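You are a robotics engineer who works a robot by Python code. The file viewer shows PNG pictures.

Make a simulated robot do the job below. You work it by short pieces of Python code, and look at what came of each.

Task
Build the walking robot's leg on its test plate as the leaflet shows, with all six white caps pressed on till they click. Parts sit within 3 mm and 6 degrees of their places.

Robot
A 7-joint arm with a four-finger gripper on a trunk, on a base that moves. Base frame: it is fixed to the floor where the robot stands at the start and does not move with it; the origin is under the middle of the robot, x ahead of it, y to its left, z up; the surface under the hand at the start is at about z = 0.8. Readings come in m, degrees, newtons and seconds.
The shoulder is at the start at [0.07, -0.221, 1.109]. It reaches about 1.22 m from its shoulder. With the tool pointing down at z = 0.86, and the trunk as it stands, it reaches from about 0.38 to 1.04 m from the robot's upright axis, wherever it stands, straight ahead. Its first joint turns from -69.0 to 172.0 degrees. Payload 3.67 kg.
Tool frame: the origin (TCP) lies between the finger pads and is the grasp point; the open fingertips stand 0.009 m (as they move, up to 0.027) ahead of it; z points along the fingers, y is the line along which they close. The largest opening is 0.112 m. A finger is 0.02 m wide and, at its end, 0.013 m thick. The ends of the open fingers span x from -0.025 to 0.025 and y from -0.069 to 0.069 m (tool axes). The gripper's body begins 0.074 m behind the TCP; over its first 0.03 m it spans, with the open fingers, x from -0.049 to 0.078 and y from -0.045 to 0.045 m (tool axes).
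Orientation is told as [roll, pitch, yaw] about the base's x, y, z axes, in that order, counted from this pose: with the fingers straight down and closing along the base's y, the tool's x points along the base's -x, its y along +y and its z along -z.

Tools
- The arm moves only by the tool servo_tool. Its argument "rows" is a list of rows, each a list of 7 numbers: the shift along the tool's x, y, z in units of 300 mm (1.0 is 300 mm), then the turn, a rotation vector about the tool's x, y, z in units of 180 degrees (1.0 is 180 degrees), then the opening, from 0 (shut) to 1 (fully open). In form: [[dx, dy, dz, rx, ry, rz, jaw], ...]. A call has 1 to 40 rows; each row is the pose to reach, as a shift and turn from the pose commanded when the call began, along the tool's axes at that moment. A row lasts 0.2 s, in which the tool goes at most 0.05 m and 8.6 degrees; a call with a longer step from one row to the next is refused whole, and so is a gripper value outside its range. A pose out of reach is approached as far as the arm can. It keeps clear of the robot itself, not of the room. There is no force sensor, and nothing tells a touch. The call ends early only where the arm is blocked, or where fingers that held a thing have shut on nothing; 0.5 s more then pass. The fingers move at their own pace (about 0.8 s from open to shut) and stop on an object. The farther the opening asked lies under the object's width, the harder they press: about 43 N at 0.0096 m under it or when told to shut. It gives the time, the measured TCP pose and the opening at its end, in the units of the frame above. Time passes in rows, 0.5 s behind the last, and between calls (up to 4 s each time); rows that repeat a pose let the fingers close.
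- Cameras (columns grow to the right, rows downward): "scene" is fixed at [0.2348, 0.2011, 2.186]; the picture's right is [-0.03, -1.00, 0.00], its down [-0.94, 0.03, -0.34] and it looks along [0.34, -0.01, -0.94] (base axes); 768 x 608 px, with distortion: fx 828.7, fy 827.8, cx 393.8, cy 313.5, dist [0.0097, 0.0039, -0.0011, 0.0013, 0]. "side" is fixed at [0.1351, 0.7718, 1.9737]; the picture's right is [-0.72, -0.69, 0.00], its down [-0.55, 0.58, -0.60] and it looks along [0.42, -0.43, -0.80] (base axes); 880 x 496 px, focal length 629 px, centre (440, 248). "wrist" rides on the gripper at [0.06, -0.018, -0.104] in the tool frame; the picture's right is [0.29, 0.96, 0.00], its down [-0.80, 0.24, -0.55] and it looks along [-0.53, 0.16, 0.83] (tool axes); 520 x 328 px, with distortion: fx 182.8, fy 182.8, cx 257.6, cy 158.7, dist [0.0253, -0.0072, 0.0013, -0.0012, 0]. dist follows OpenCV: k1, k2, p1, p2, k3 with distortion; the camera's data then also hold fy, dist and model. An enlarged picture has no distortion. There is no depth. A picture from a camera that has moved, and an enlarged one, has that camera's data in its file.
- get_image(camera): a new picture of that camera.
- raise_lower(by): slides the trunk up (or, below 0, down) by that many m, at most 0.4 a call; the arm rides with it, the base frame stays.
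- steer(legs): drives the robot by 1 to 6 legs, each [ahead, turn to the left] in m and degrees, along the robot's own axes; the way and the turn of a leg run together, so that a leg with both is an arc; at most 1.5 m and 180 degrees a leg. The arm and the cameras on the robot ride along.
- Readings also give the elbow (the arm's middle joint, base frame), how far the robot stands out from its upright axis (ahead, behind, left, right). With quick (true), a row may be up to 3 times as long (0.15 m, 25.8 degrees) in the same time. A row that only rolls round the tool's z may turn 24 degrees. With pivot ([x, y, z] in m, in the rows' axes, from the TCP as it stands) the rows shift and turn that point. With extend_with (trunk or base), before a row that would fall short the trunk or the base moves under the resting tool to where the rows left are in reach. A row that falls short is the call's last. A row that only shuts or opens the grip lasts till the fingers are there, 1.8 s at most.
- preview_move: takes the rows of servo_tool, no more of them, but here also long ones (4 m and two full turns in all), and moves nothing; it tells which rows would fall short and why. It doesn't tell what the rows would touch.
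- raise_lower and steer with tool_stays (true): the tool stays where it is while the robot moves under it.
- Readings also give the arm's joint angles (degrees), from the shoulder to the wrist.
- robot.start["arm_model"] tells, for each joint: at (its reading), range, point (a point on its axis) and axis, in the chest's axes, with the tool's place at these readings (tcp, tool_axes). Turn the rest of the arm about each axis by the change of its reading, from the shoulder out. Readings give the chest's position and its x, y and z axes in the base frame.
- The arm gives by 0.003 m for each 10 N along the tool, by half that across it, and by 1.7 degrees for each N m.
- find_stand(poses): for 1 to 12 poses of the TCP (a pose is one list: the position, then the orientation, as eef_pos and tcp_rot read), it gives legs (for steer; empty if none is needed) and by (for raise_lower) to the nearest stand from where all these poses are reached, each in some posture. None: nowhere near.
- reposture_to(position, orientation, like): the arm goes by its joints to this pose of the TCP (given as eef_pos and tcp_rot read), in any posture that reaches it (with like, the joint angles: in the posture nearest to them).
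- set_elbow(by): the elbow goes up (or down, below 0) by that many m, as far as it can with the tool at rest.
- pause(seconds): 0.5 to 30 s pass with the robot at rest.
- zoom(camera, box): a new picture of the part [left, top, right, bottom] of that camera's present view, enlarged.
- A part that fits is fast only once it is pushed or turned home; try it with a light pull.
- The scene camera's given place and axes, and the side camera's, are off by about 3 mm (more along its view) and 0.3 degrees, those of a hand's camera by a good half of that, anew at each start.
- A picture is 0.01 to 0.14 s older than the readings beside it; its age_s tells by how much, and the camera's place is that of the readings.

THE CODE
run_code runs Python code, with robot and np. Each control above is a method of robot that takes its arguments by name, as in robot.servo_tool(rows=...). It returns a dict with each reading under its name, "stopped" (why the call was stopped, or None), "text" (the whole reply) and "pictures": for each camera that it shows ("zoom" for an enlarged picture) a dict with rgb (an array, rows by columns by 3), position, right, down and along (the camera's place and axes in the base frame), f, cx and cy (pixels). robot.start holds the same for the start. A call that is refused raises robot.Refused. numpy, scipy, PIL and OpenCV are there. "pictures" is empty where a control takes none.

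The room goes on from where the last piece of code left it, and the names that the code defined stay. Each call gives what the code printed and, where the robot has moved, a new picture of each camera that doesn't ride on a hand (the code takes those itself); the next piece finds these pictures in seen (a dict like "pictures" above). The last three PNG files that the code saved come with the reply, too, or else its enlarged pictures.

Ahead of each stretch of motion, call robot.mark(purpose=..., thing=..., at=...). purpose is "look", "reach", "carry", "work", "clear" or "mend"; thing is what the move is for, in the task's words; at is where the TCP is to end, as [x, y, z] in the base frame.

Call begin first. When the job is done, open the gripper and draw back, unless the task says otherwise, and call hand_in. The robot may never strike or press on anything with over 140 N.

Request:
begin()

```text
The code runs in /workdir/runs/start0.
time_s: 0.0
eef_pos: [0.645, -0.1211, 1.0888]
tcp_rot: [0.0, 0.0, 0.0]
width: 0.112
joint angles: [161.0, 3.5, 14.6, 112.4, -10.3, -50.4, 19.4]
elbow: [0.2719, -0.2459, 1.5854]
trunk travel left (down, up): [-0.557, 0.283]
robot x, y, heading: [-0.0027, 0.0014, -0.0]
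stands out: [0.711, 0.28, 0.3, 0.315]
chest position: [-0.0, -0.0005, 1.1097]
chest axes: [[1.0, 0.0, -0.0001], [0.0, 1.0, 0.0003], [0.0001, -0.0003, 1.0]]
at 0 s; pictures: scene, side
```

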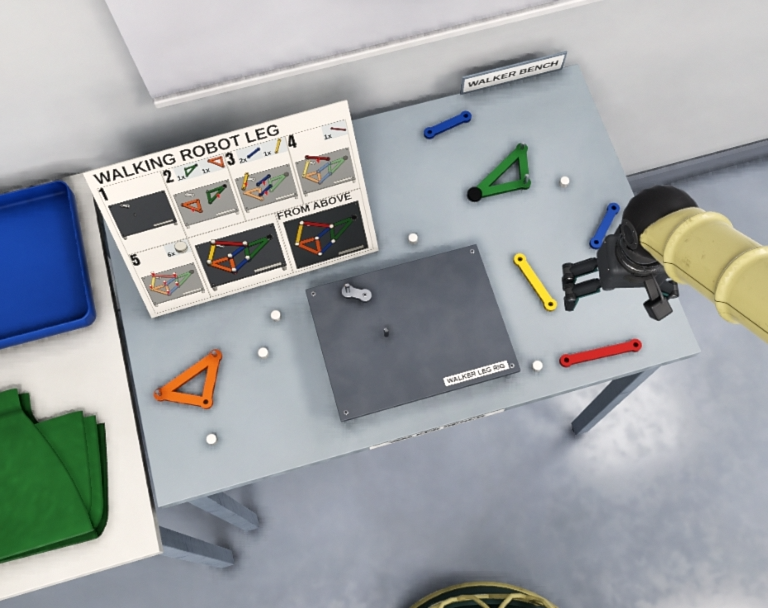

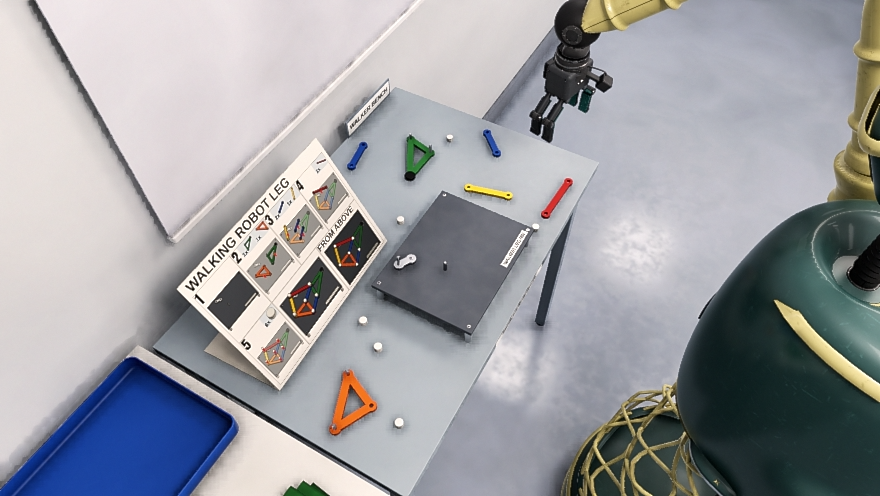

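```python
from PIL import Image
import cv2
def sv(p,name):
    Image.fromarray(p['rgb']).save(name)
def Z(cam,box,name=None):
    r=robot.zoom(camera=cam,box=box)
    p=r['pictures']['zoom']
    if name: sv(p,name)
    return p
print(robot.start.keys())
print(robot.start['arm_model'])
p=Z('scene',[80,90,390,330],'a.png'); print({k:(v if k!='rgb' else v.shape) for k,v in p.items()})
p=Z('scene',[180,190,380,300],'b.png')
p=Z('scene',[90,150,240,250],'c.png')
```

```text
dict_keys(['stopped', 'text', 'time_s', 'eef_pos', 'tcp_rot', 'width', 'joint angles', 'elbow', 'trunk travel left (down, up)', 'robot x, y, heading', 'stands out', 'chest position', 'chest axes', 'pictures', 'arm_model'])
{'at': [160.97, 3.52, 14.59, 112.42, -10.34, -50.35, 19.38], 'range': [[-66.0, 170.0], [-23.0, 147.0], [-147.0, 147.0], [2.0, 144.0], [-164.0, 164.0], [-115.0, 115.0], [-172.0, 172.0]], 'point': [[0.0698, -0.1359, 0.0001], [0.0698, -0.2212, 0.0002], [0.1206, -0.2307, 0.1474], [0.2726, -0.2438, 0.4799], [0.408, -0.2031, 0.4096], [0.6451, -0.1196, 0.2014], [0.6451, -0.1196, 0.1464]], 'axis': [[0.0, -1.0, 0.0003], [0.9454, -0.0001, -0.3259], [0.3253, -0.0611, 0.9437], [-0.2189, 0.9659, 0.138], [0.7264, 0.2557, -0.6379], [0.3322, -0.9432, 0.0002], [0.0002, -0.0002, -1.0]], 'slides': [False, False, False, False, False, False, False], 'tcp': [0.6452, -0.1196, -0.0201], 'tool_axes': [[-1.0, -0.0005, -0.0002], [-0.0005, 1.0, -0.0002], [0.0002, -0.0002, -1.0]]}
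{'position': array([0.2348, 0.2011, 2.186 ]), 'right': array([-0.0329, -0.9995,  0.    ]), 'down': array([-0.9403,  0.0309, -0.3389]), 'along': array([ 0.3387, -0.0111, -0.9408]), 'f': 2052.6, 'cx': 777.3, 'cy': 559.9, 'age_s': 0.108, 'rgb': (608, 768, 3)}
at 0 s; pictures: a.png, b.png, c.png
```

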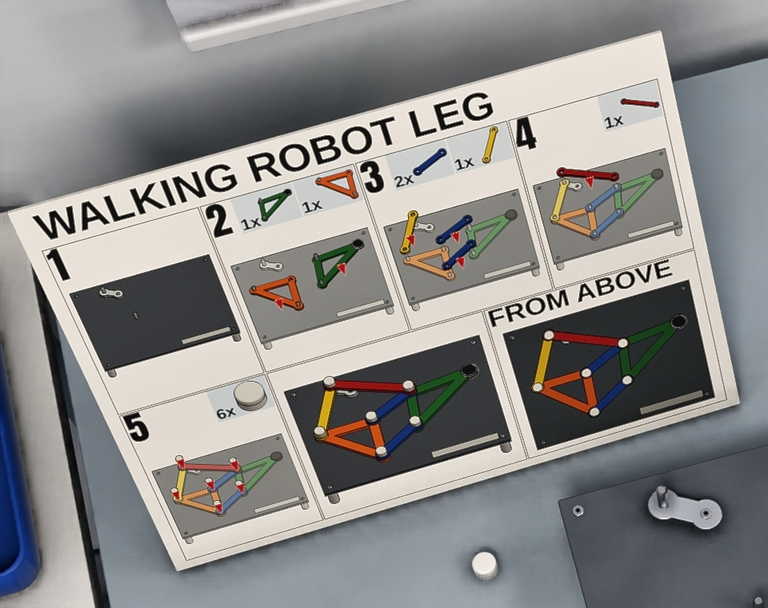

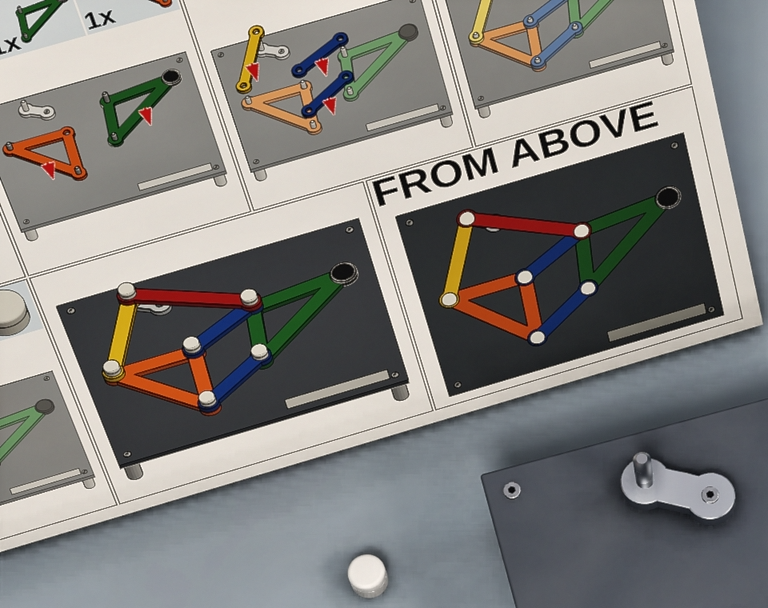

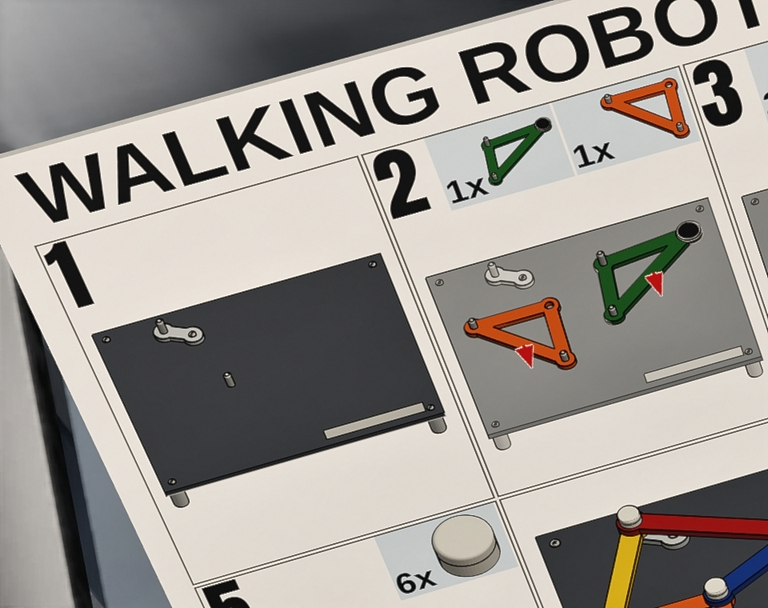

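```python
p=Z('scene',[165,150,255,230],'a.png')
p=Z('scene',[225,135,315,220],'b.png')
p=Z('scene',[285,115,375,205],'c.png')
```

```text
at 0 s; pictures: a.png, b.png, c.png
```

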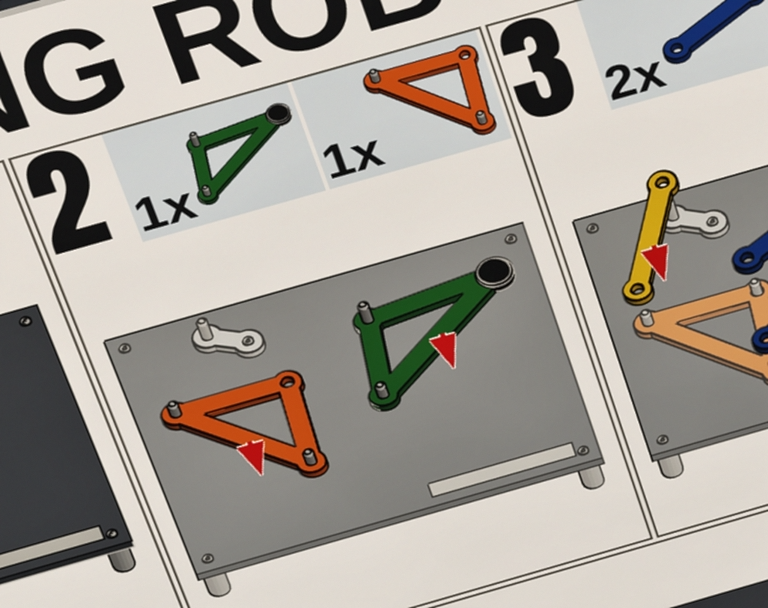

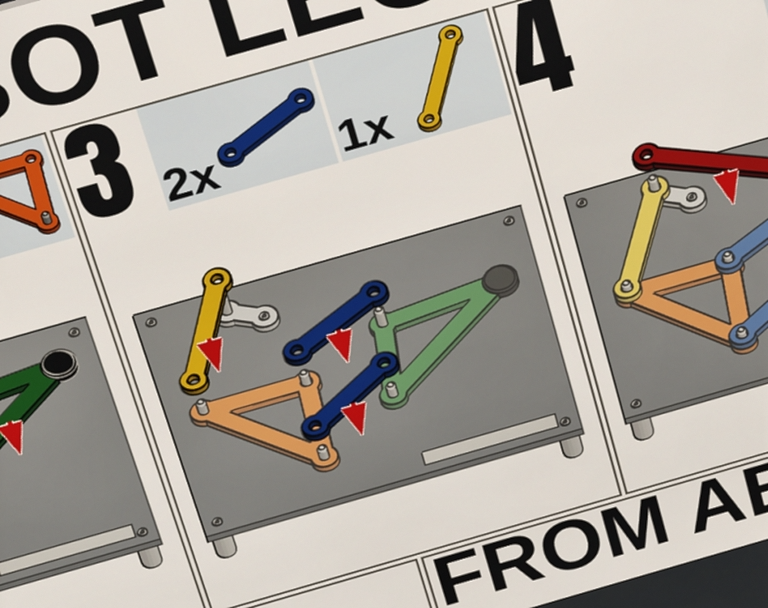

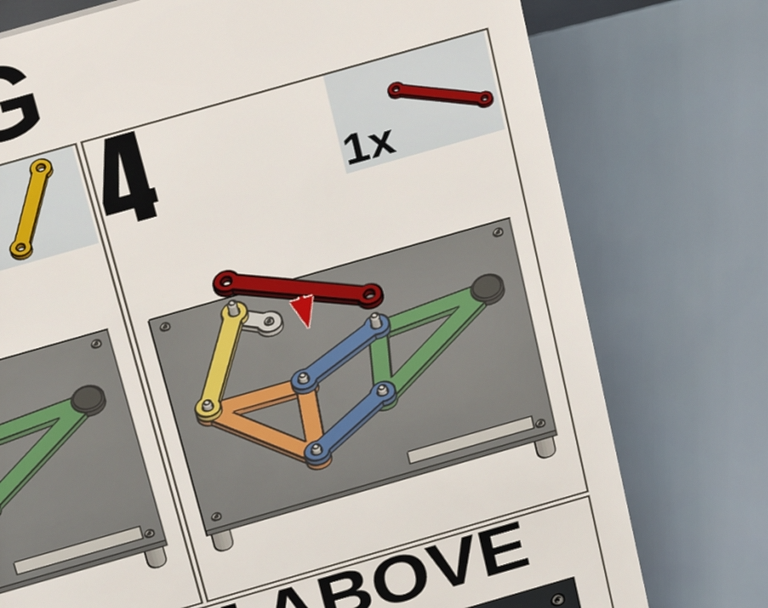

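```python
p=Z('scene',[275,190,380,275],'a.png')
p=Z('scene',[188,215,295,300],'b.png')
p=Z('scene',[125,235,215,320],'c.png')
```

```text
at 0 s; pictures: a.png, b.png, c.png
```

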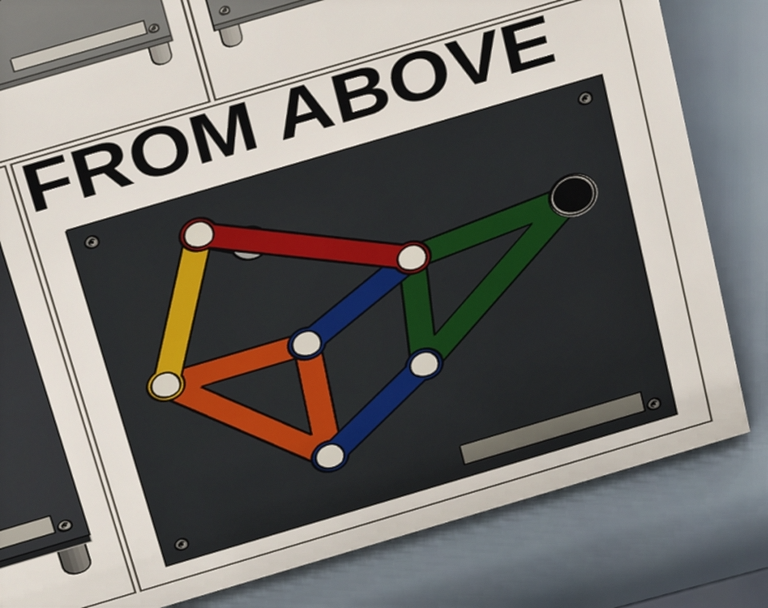

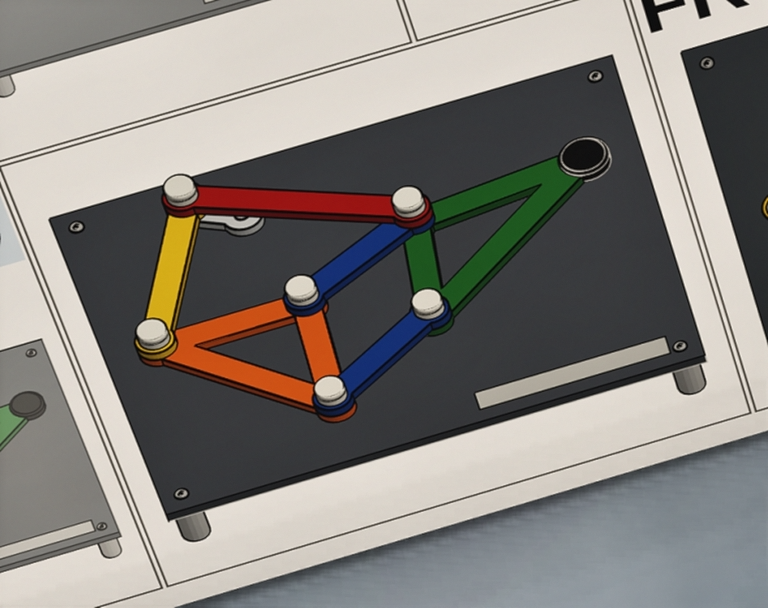

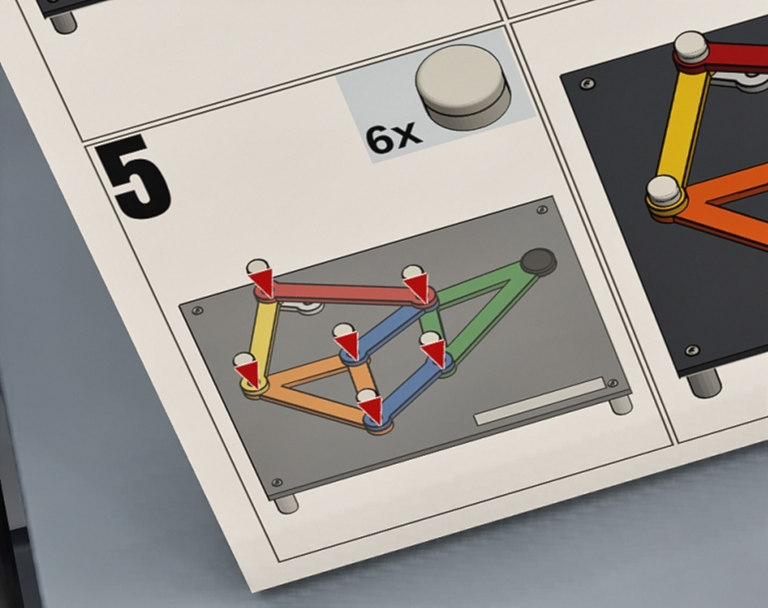

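```python
p=Z('scene',[140,300,300,455],'a.png')
p=Z('scene',[295,235,535,430],'b.png')
p=Z('scene',[410,95,590,235],'c.png')
```

```text
at 0 s; pictures: a.png, b.png, c.png
```

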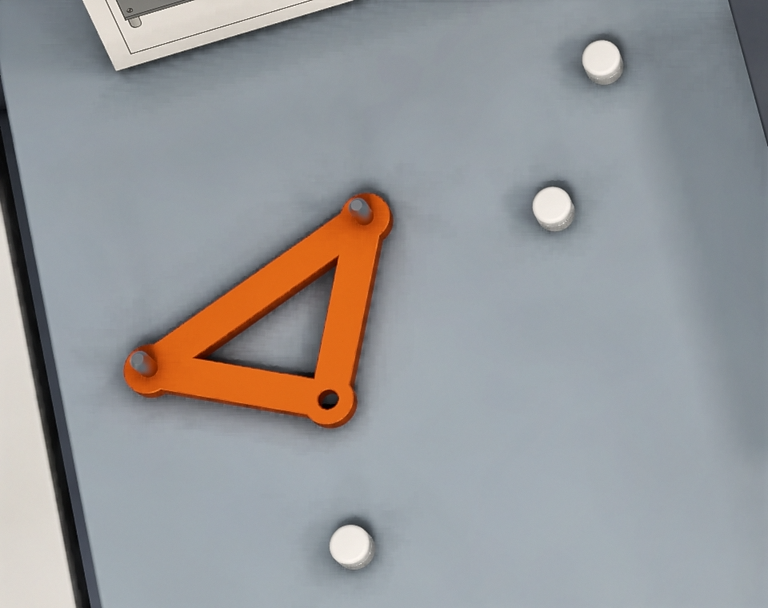

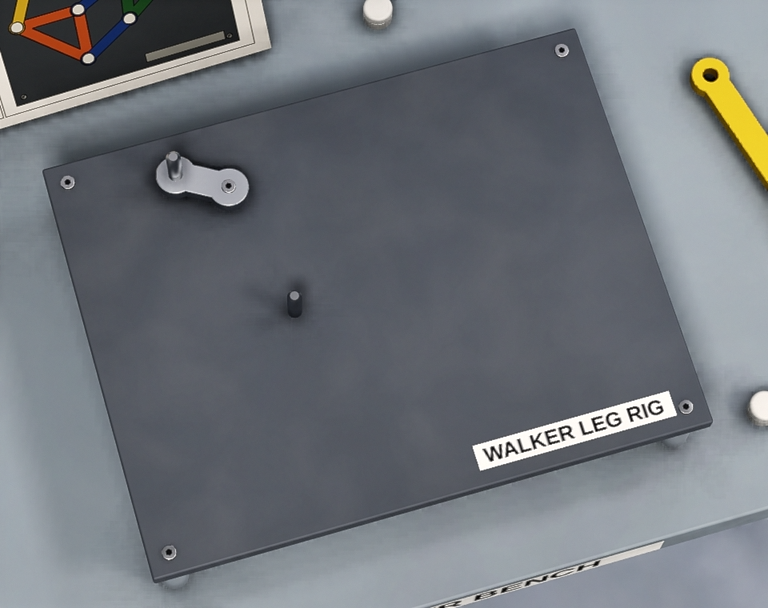

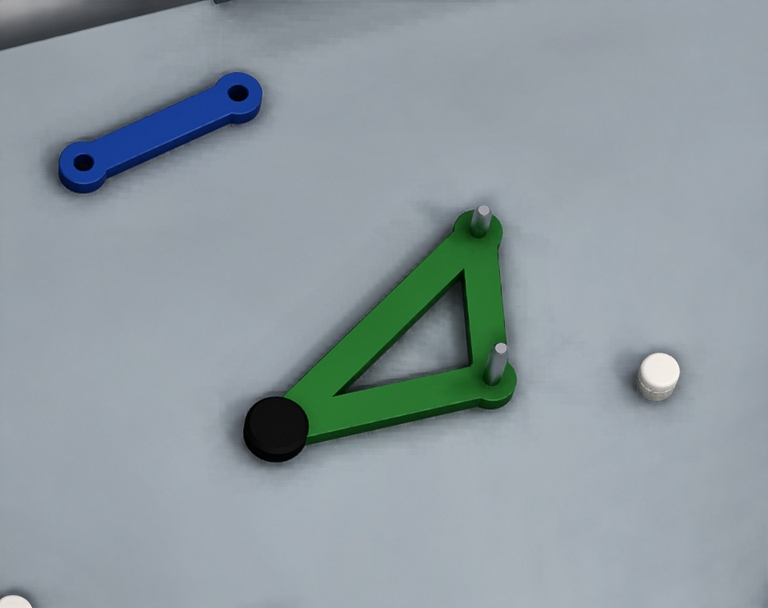

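```python
P={}
def ZC(cam,u,v,k=6,name=None):
    W,H={'scene':(768,608),'side':(880,496),'wrist':(520,328)}[cam]
    w,h=W/k,H/k
    l=min(max(u-w/2,0),W-w); t=min(max(v-h/2,0),H-h)
    return Z(cam,[int(round(l)),int(round(t)),int(round(l+w)),int(round(t+h))],name)
P['s_crank']=ZC('side',420,272,6,'a.png')
P['s_or']=ZC('side',365,402,6,'b.png')
P['s_gr']=ZC('side',410,160,6,'c.png')
for k in P: print(k,{a:(b if a!='rgb' else b.shape) for a,b in P[k].items()})
print({a:(b if a!='rgb' else b.shape) for a,b in robot.start['pictures']['scene'].items()})
```

```text
s_crank {'position': array([0.1351, 0.7718, 1.9737]), 'right': array([-0.7214, -0.6925,  0.    ]), 'down': array([-0.5531,  0.5762, -0.6018]), 'along': array([ 0.4167, -0.4341, -0.7987]), 'f': 3789.9, 'cx': 560.5, 'cy': 103.3, 'age_s': 0.055, 'rgb': (496, 880, 3)}
s_or {'position': array([0.1351, 0.7718, 1.9737]), 'right': array([-0.7214, -0.6925,  0.    ]), 'down': array([-0.5531,  0.5762, -0.6018]), 'along': array([ 0.4167, -0.4341, -0.7987]), 'f': 3789.9, 'cx': 892.1, 'cy': -680.2, 'age_s': 0.055, 'rgb': (496, 880, 3)}
s_gr {'position': array([0.1351, 0.7718, 1.9737]), 'right': array([-0.7214, -0.6925,  0.    ]), 'down': array([-0.5531,  0.5762, -0.6018]), 'along': array([ 0.4167, -0.4341, -0.7987]), 'f': 3789.9, 'cx': 620.8, 'cy': 778.4, 'age_s': 0.055, 'rgb': (496, 880, 3)}
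{'position': array([0.2348, 0.2011, 2.186 ]), 'right': array([-0.0329, -0.9995,  0.    ]), 'down': array([-0.9403,  0.0309, -0.3389]), 'along': array([ 0.3387, -0.0111, -0.9408]), 'f': 828.7, 'cx': 393.8, 'cy': 313.5, 'fy': 827.8, 'dist': array([ 0.0097,  0.0039, -0.0011,  0.0013,  0.    ]), 'model': 'radial', 'age_s': 0.108, 'rgb': (608, 768, 3)}
at 0 s; pictures: a.png, b.png, c.png
```

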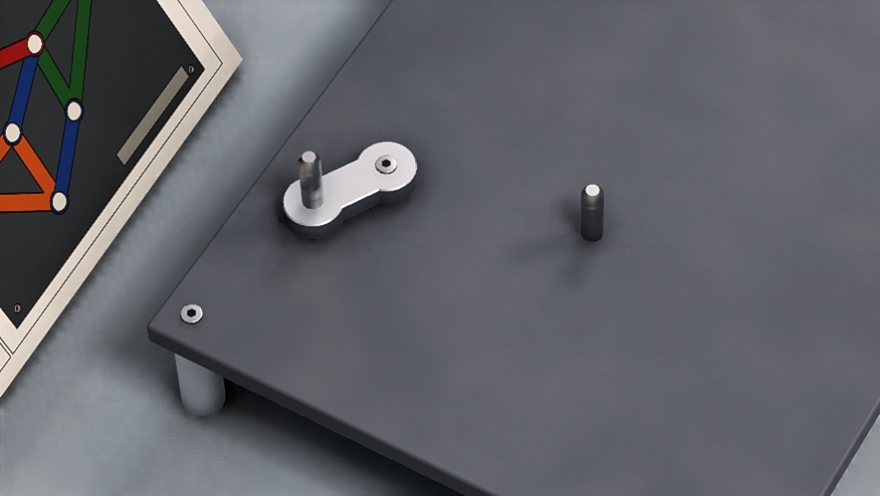

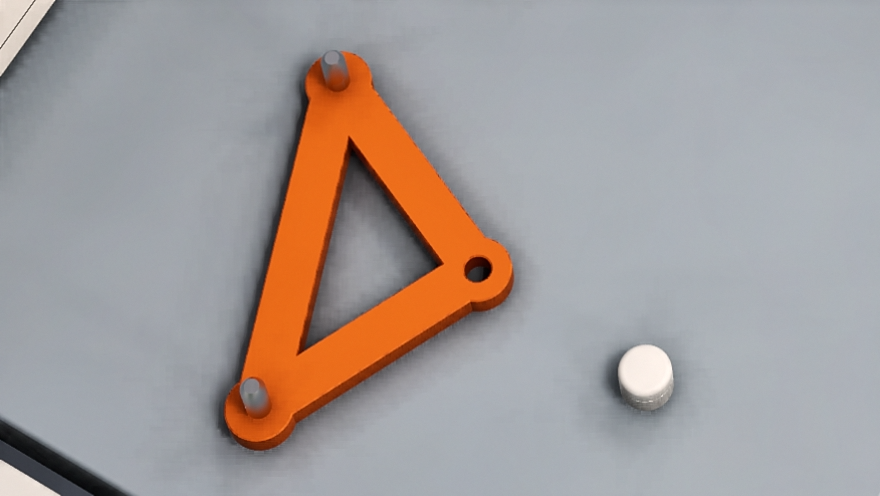

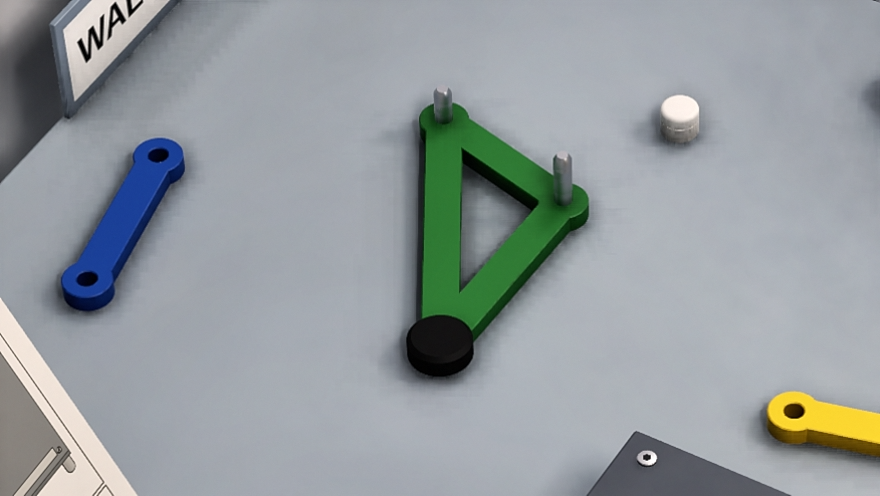

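```python
P['c_crank']=ZC('scene',360,310,6,'a.png')
P['c_or']=ZC('scene',200,395,6,'b.png')
P['c_gr']=ZC('scene',515,170,6,'c.png')
```

```text
at 0 s; pictures: a.png, b.png, c.png
```

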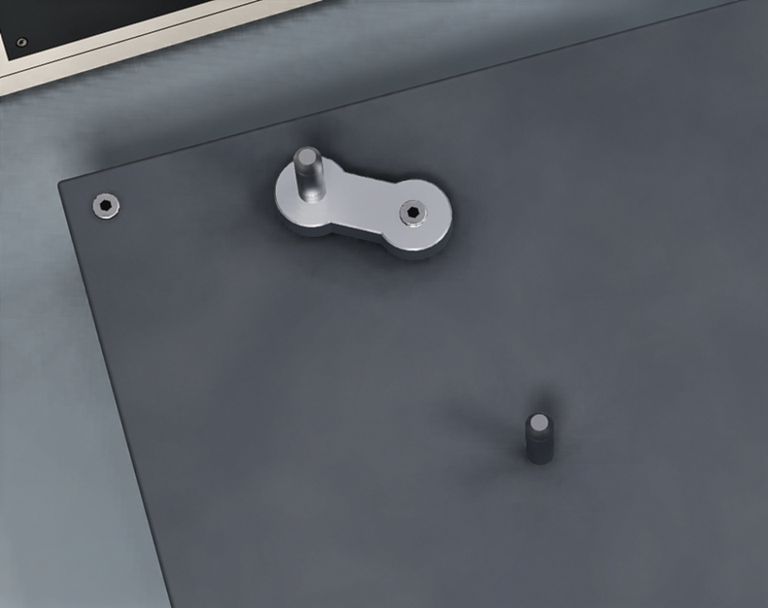

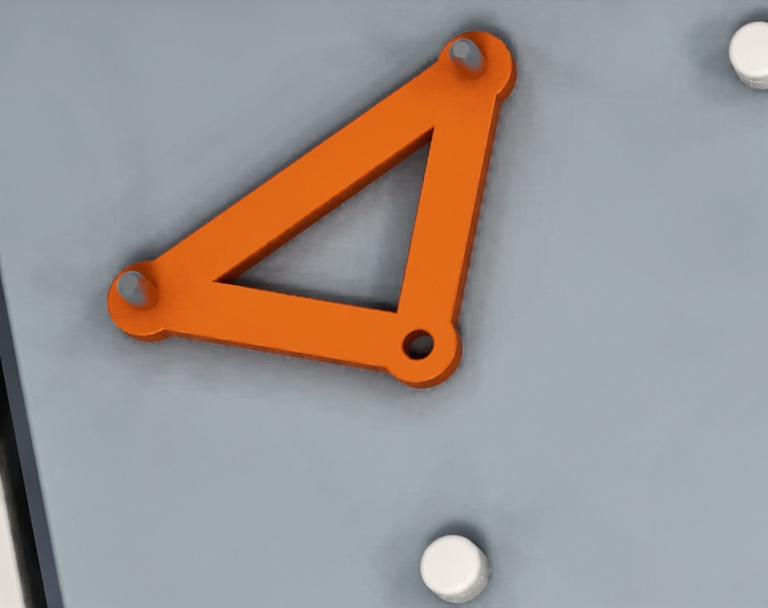

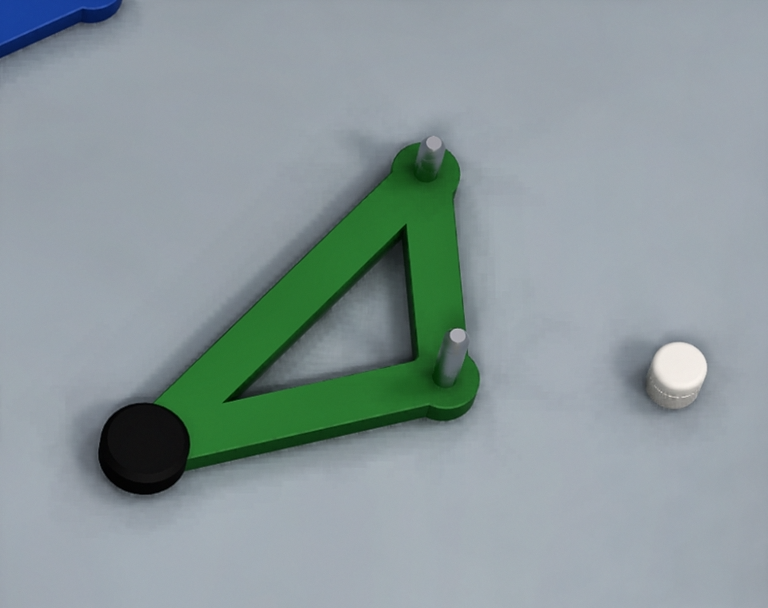

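```python
r=robot.get_image(camera='wrist'); w=r['pictures']['wrist']
print({a:(b if a!='rgb' else b.shape) for a,b in w.items()})
Image.fromarray(w['rgb']).resize((1040,656),Image.LANCZOS).save('a.png')
ZC('scene',620,275,5,'b.png');ZC('side',565,90,4,'c.png');
```

```text
{'position': array([ 0.5854, -0.1382,  1.1933]), 'right': array([-0.2897,  0.9572,  0.0018]), 'down': array([0.7986, 0.2407, 0.5516]), 'along': array([ 0.5276,  0.1613, -0.8341]), 'f': 182.8, 'cx': 257.6, 'cy': 158.7, 'fy': 182.8, 'dist': array([ 0.0253, -0.0072,  0.0013, -0.0012,  0.    ]), 'model': 'radial', 'age_s': 0.042, 'rgb': (328, 520, 3)}
at 0 s; pictures: a.png, b.png, c.png
```

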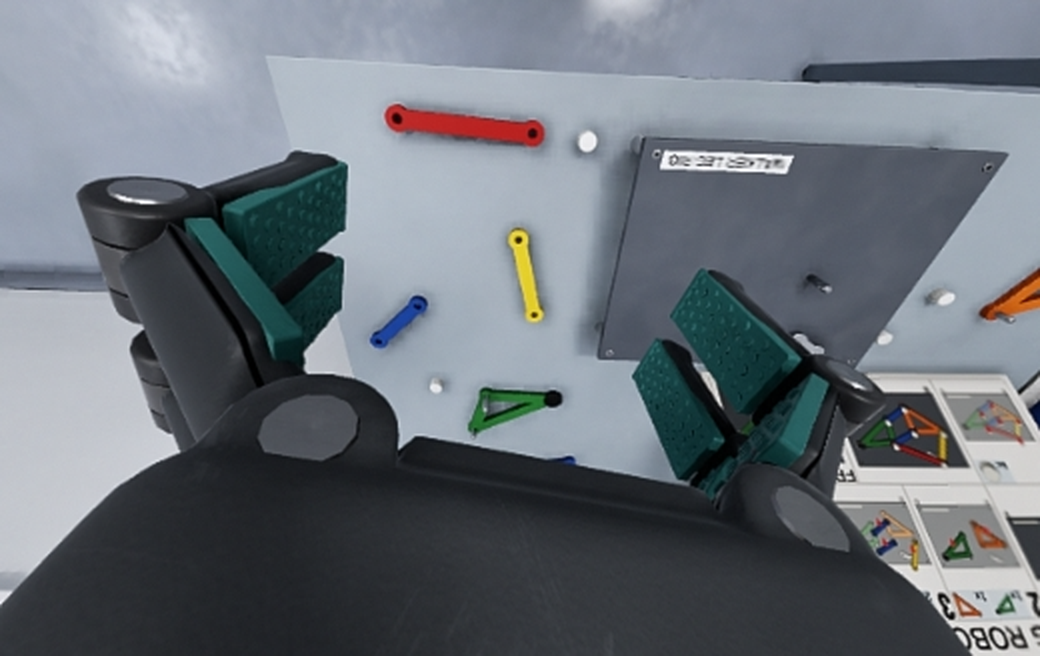

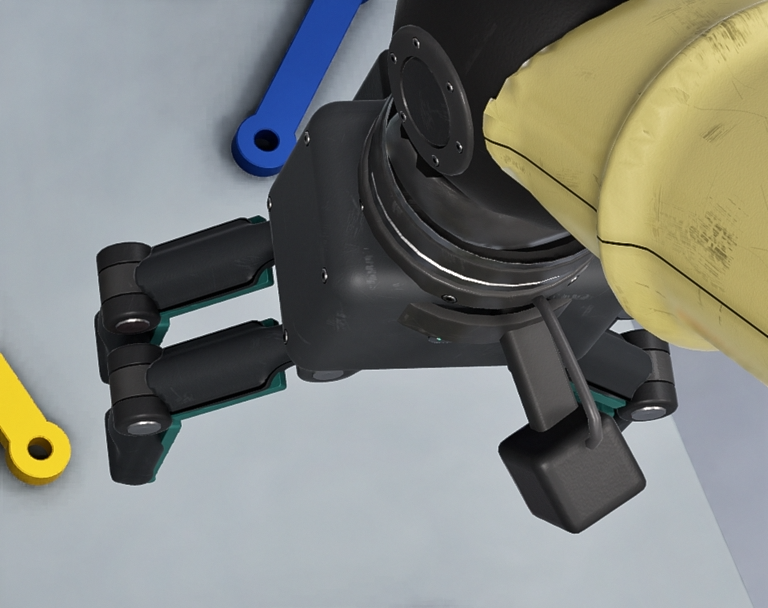

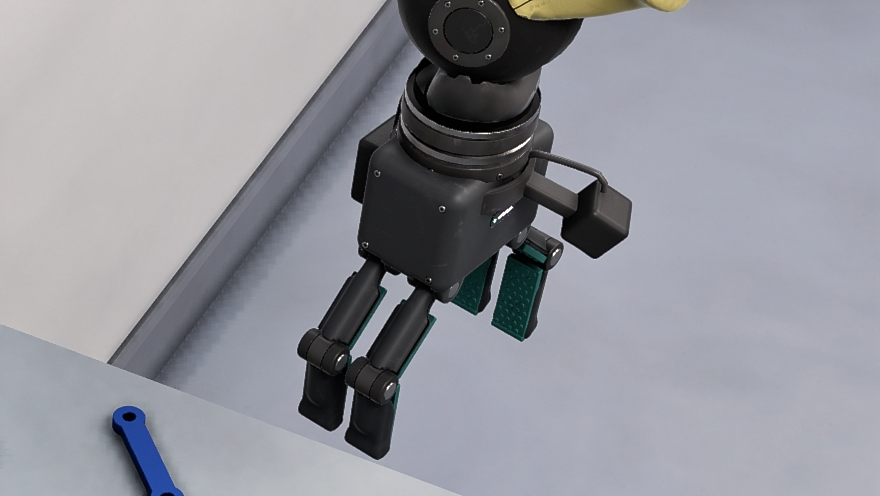

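```python
W0=w
P['c_yel']=ZC('scene',565,262,5,'a.png')
P['c_red']=ZC('scene',578,355,5,'b.png')
P['c_bl1']=ZC('scene',450,140,6,'c.png')
```

```text
at 0 s; pictures: a.png, b.png, c.png
```

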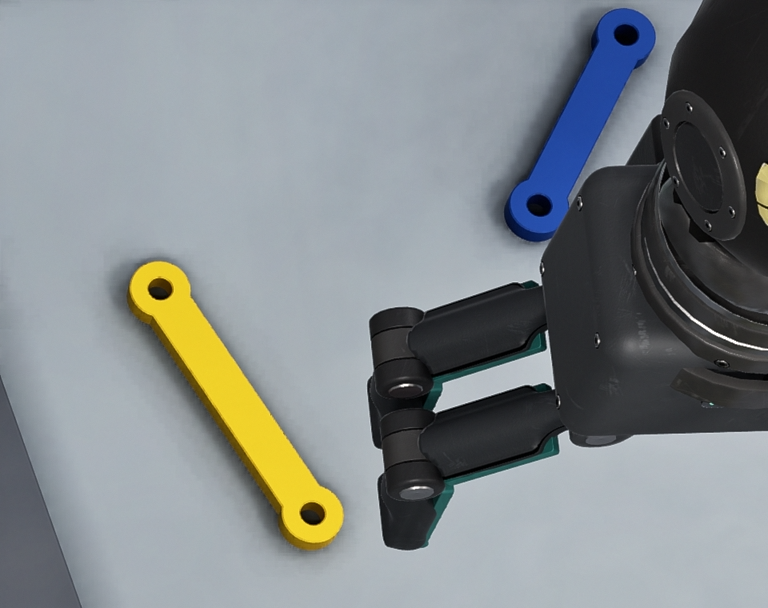

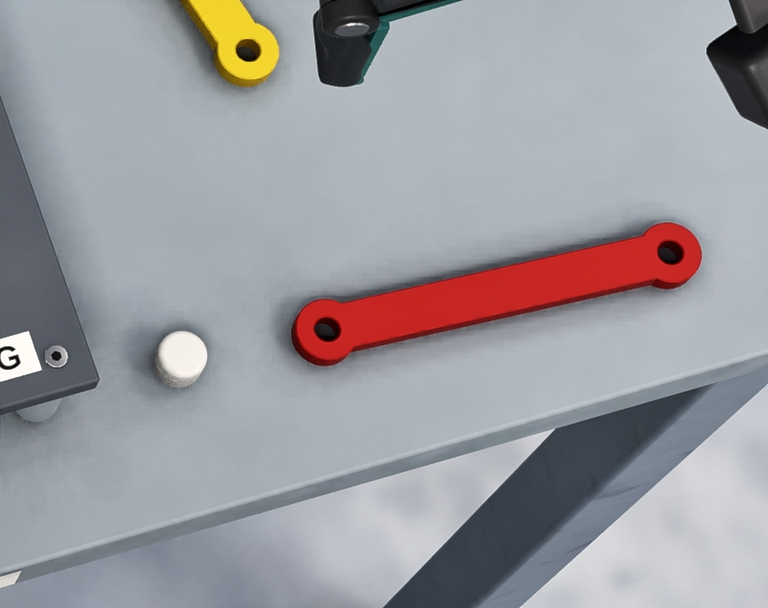

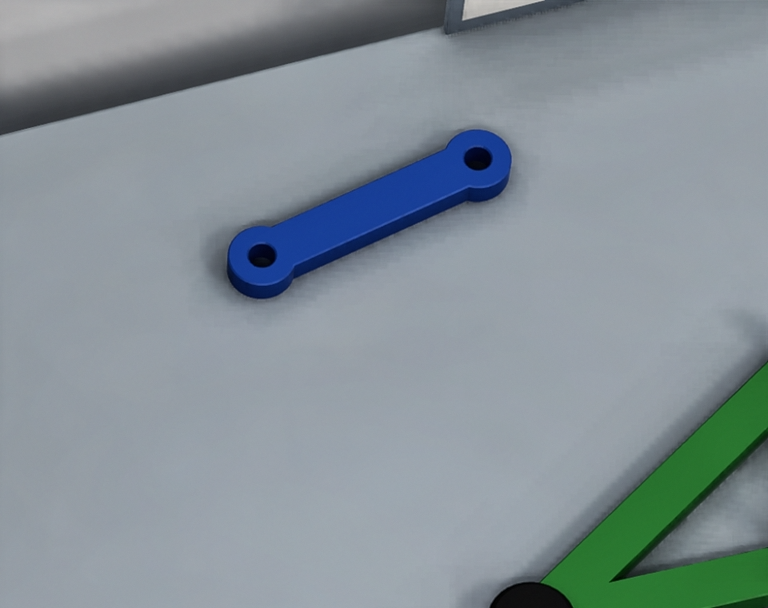

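```python
P['s_yel']=ZC('side',490,165,6,'a.png')
P['s_red']=ZC('side',520,205,6,'b.png')
P['s_caps']=ZC('side',418,320,6,'c.png')
```

```text
at 0 s; pictures: a.png, b.png, c.png
```

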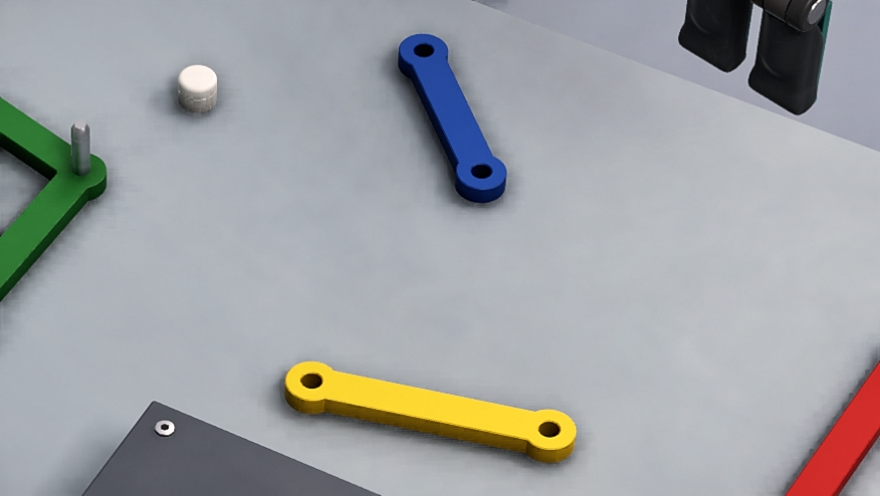

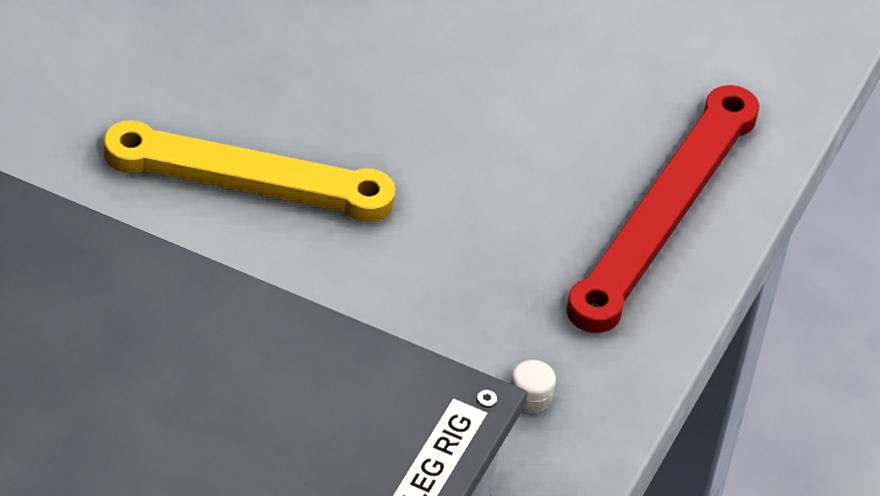

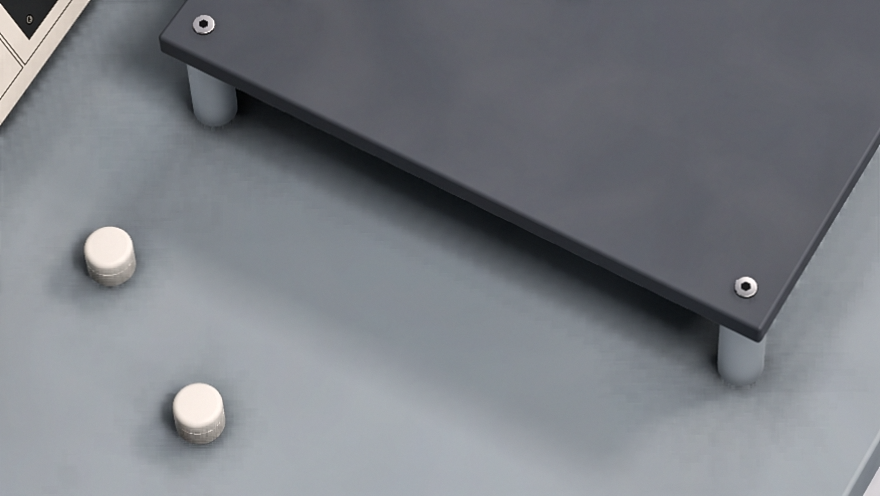

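```python
P['c_caps']=ZC('scene',305,362,5,'a.png')
P['c_cap4']=ZC('scene',450,250,6,'b.png')
P['c_bl2']=ZC('scene',590,215,6,'c.png')
P['s_cap4']=ZC('side',420,215,6)
```

```text
at 0 s; pictures: a.png, b.png, c.png
```

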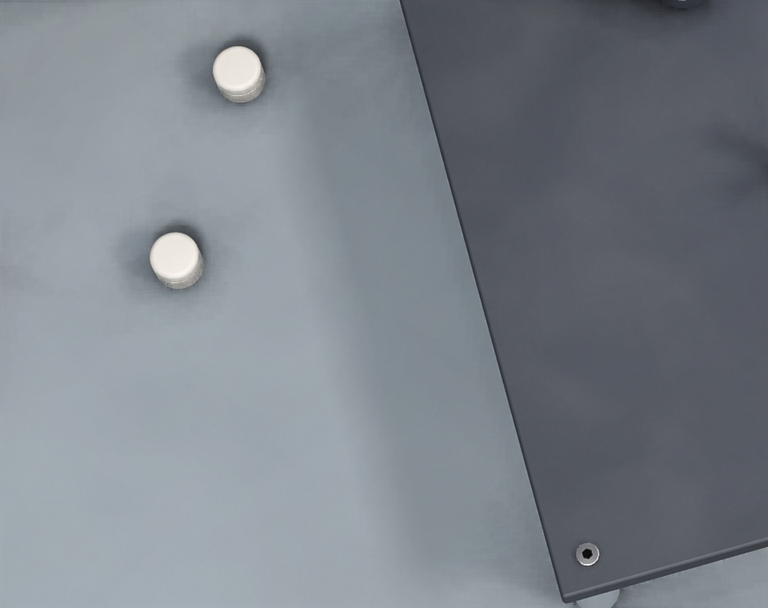

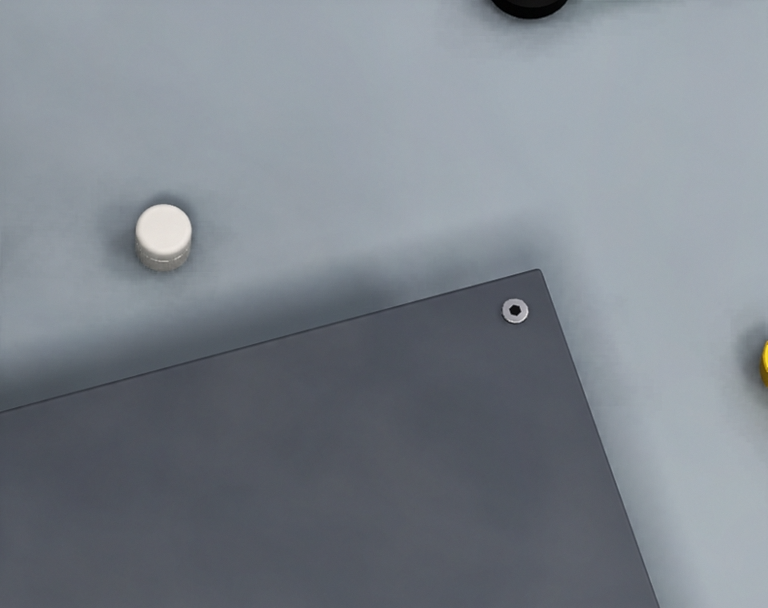

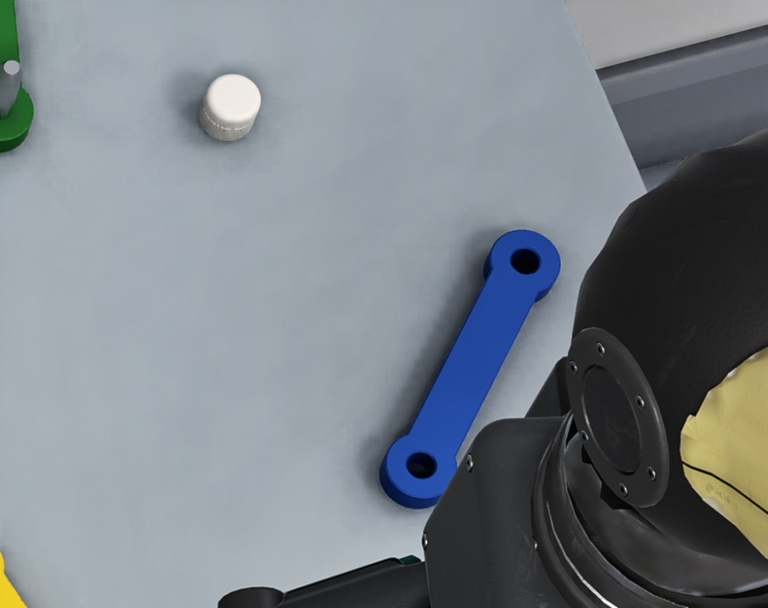

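```python
from scipy.spatial.transform import Rotation as Rot
from scipy.optimize import least_squares
np.set_printoptions(precision=4,suppress=True,linewidth=160)
for k in P: P[k]['cam']='scene' if k[0]=='c' else 'side'
def axes(p):
    M=np.array([p['right'],p['down'],p['along']],float).T
    U,S,Vt=np.linalg.svd(M); return U@Vt
COR={'scene':np.zeros(6),'side':np.zeros(6),'wrist':np.zeros(6)}
def campose(p,cor=None):
    c=(cor or COR)[p['cam']]
    if 'A' not in p: p['A']=axes(p)
    A=p['A']
    return np.array(p['position'])+A@c[:3], A@Rot.from_rotvec(c[3:]).as_matrix()
def ray(p,uv,cor=None):
    o,A=campose(p,cor)
    d=A@np.array([(uv[0]-p['cx'])/p['f'],(uv[1]-p['cy'])/p['f'],1]); return o,d/np.linalg.norm(d)
def proj(p,X,cor=None):
    o,A=campose(p,cor); q=(np.asarray(X)-o)@A
    return np.stack([p['cx']+p['f']*q[...,0]/q[...,2],p['cy']+p['f']*q[...,1]/q[...,2]],-1)
def onz(p,uv,z,cor=None):
    o,d=ray(p,uv,cor); return o+d*(z-o[2])/d[2]
def tri(obs,cor=None):
    A=np.zeros((3,3));b=np.zeros(3);R=[]
    for k,uv in obs:
        o,d=ray(P[k] if isinstance(k,str) else k,uv,cor); M=np.eye(3)-np.outer(d,d);A+=M;b+=M@o;R.append((M,o))
    X=np.linalg.solve(A,b); return X,[np.linalg.norm(M@(X-o)) for M,o in R]
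OB={
'sTL':[('c_crank',(105.5,205.5)),('s_crank',(191,313))],
'sTR':[('c_cap4',(515,310.5)),('s_gr',(647,458))],
'sBR':[('c_red',(56,356)),('s_red',(487,397))],
'sBL':[('c_caps',(587.5,554)),('s_caps',(745.5,286.5))],
'crpin':[('c_crank',(307,156.5)),('s_crank',(308.5,157))],
'crax':[('c_crank',(413,212.5)),('s_crank',(386,163.5))],
'fpin':[('c_crank',(539.5,422.5)),('s_crank',(592.5,190))],
'oA':[('c_or',(461,48)),('s_or',(332,57))],
'oB':[('c_or',(128,280)),('s_or',(250,385))],
'oH':[('c_or',(418,344)),('s_or',(478,269))],
'gS':[('c_gr',(433.5,143)),('s_gr',(442.5,91))],
'gL':[('c_gr',(457.5,335)),('s_gr',(562,156))],
'gF':[('c_gr',(146,442)),('s_gr',(440,338))],
'y1':[('c_yel',(160.5,288.5)),('s_yel',(311.5,380.5))],
'y2':[('c_yel',(312.5,513.5)),('s_yel',(549.5,429))],
'b2a':[('c_bl2',(525,261)),('s_yel',(424,50))],
'b2b':[('c_bl2',(421.5,465)),('s_yel',(481.5,171.5))],
'b1a':[('c_bl1',(262,255)),('s_gr',(87.5,278.5))],
'b1b':[('c_bl1',(478,158)),('s_gr',(158.5,155))],
'r1':[('c_red',(327,328.5)),('s_red',(596.5,298))],
'r2':[('c_red',(670.5,252)),('s_red',(733,103.5))],
'cap1':[('c_or',(451,566)),('s_or',(645,370))],
'cap2':[('c_caps',(238,68)),('s_caps',(108.5,247))],
'cap3':[('c_caps',(175,255.5)),('s_caps',(198,405))],
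'cap5':[('c_gr',(680,366)),('s_gr',(679.5,109))],
'cap6':[('c_red',(183,354)),('s_red',(534,377))],
}
X0={}
for k,o in OB.items():
    X0[k],e=tri(o); print(k,X0[k],np.round(e[0]*2000,2))
def WZ(u,v,k=3,name=None,key=None):
    p=ZC('wrist',u,v,k,name); p['cam']='wrist'
    if key: P[key]=p
    return p
WZ(270,85,3,'a.png','w0a');WZ(250,180,3,'b.png','w0b');WZ(440,120,3,'c.png','w0c');
```

```text
sTL [0.7523 0.3219 0.8545] 5.93
sTR [0.8221 0.0442 0.8577] 4.9
sBR [ 0.611  -0.0082  0.8606] 5.26
sBL [0.5411 0.2685 0.8563] 6.51
crpin [0.7518 0.2619 0.8896] 5.64
crax [0.7433 0.2329 0.865 ] 5.67
fpin [0.6729 0.1986 0.882 ] 5.64
oA [0.6611 0.4967 0.8239] 7.55
oB [0.5952 0.5885 0.823 ] 8.03
oH [0.5781 0.5092 0.8063] 7.86
gS [ 1.0543 -0.0699  0.8269] 4.71
gL [ 0.9801 -0.0694  0.8372] 4.45
gF [0.9593 0.0259 0.8122] 4.79
y1 [ 0.824  -0.0464  0.8123] 4.7
y2 [ 0.7347 -0.0926  0.8143] 4.89
b2a [ 0.9199 -0.2267  0.8145] 4.05
b2b [ 0.8521 -0.187   0.8137] 4.39
b1a [1.0955 0.1036 0.8088] 5.0
b1b [1.1295 0.032  0.809 ] 4.63
r1 [ 0.6308 -0.1099  0.8151] 5.27
r2 [ 0.6544 -0.2318  0.8165] 4.7
cap1 [0.5129 0.4963 0.8108] 7.5
cap2 [0.7314 0.3921 0.8103] 6.73
cap3 [0.6623 0.413  0.8107] 6.96
cap5 [ 0.9788 -0.1422  0.816 ] 4.02
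cap6 [ 0.6223 -0.0587  0.8179] 5.53
at 0 s; pictures: a.png, b.png, c.png
```

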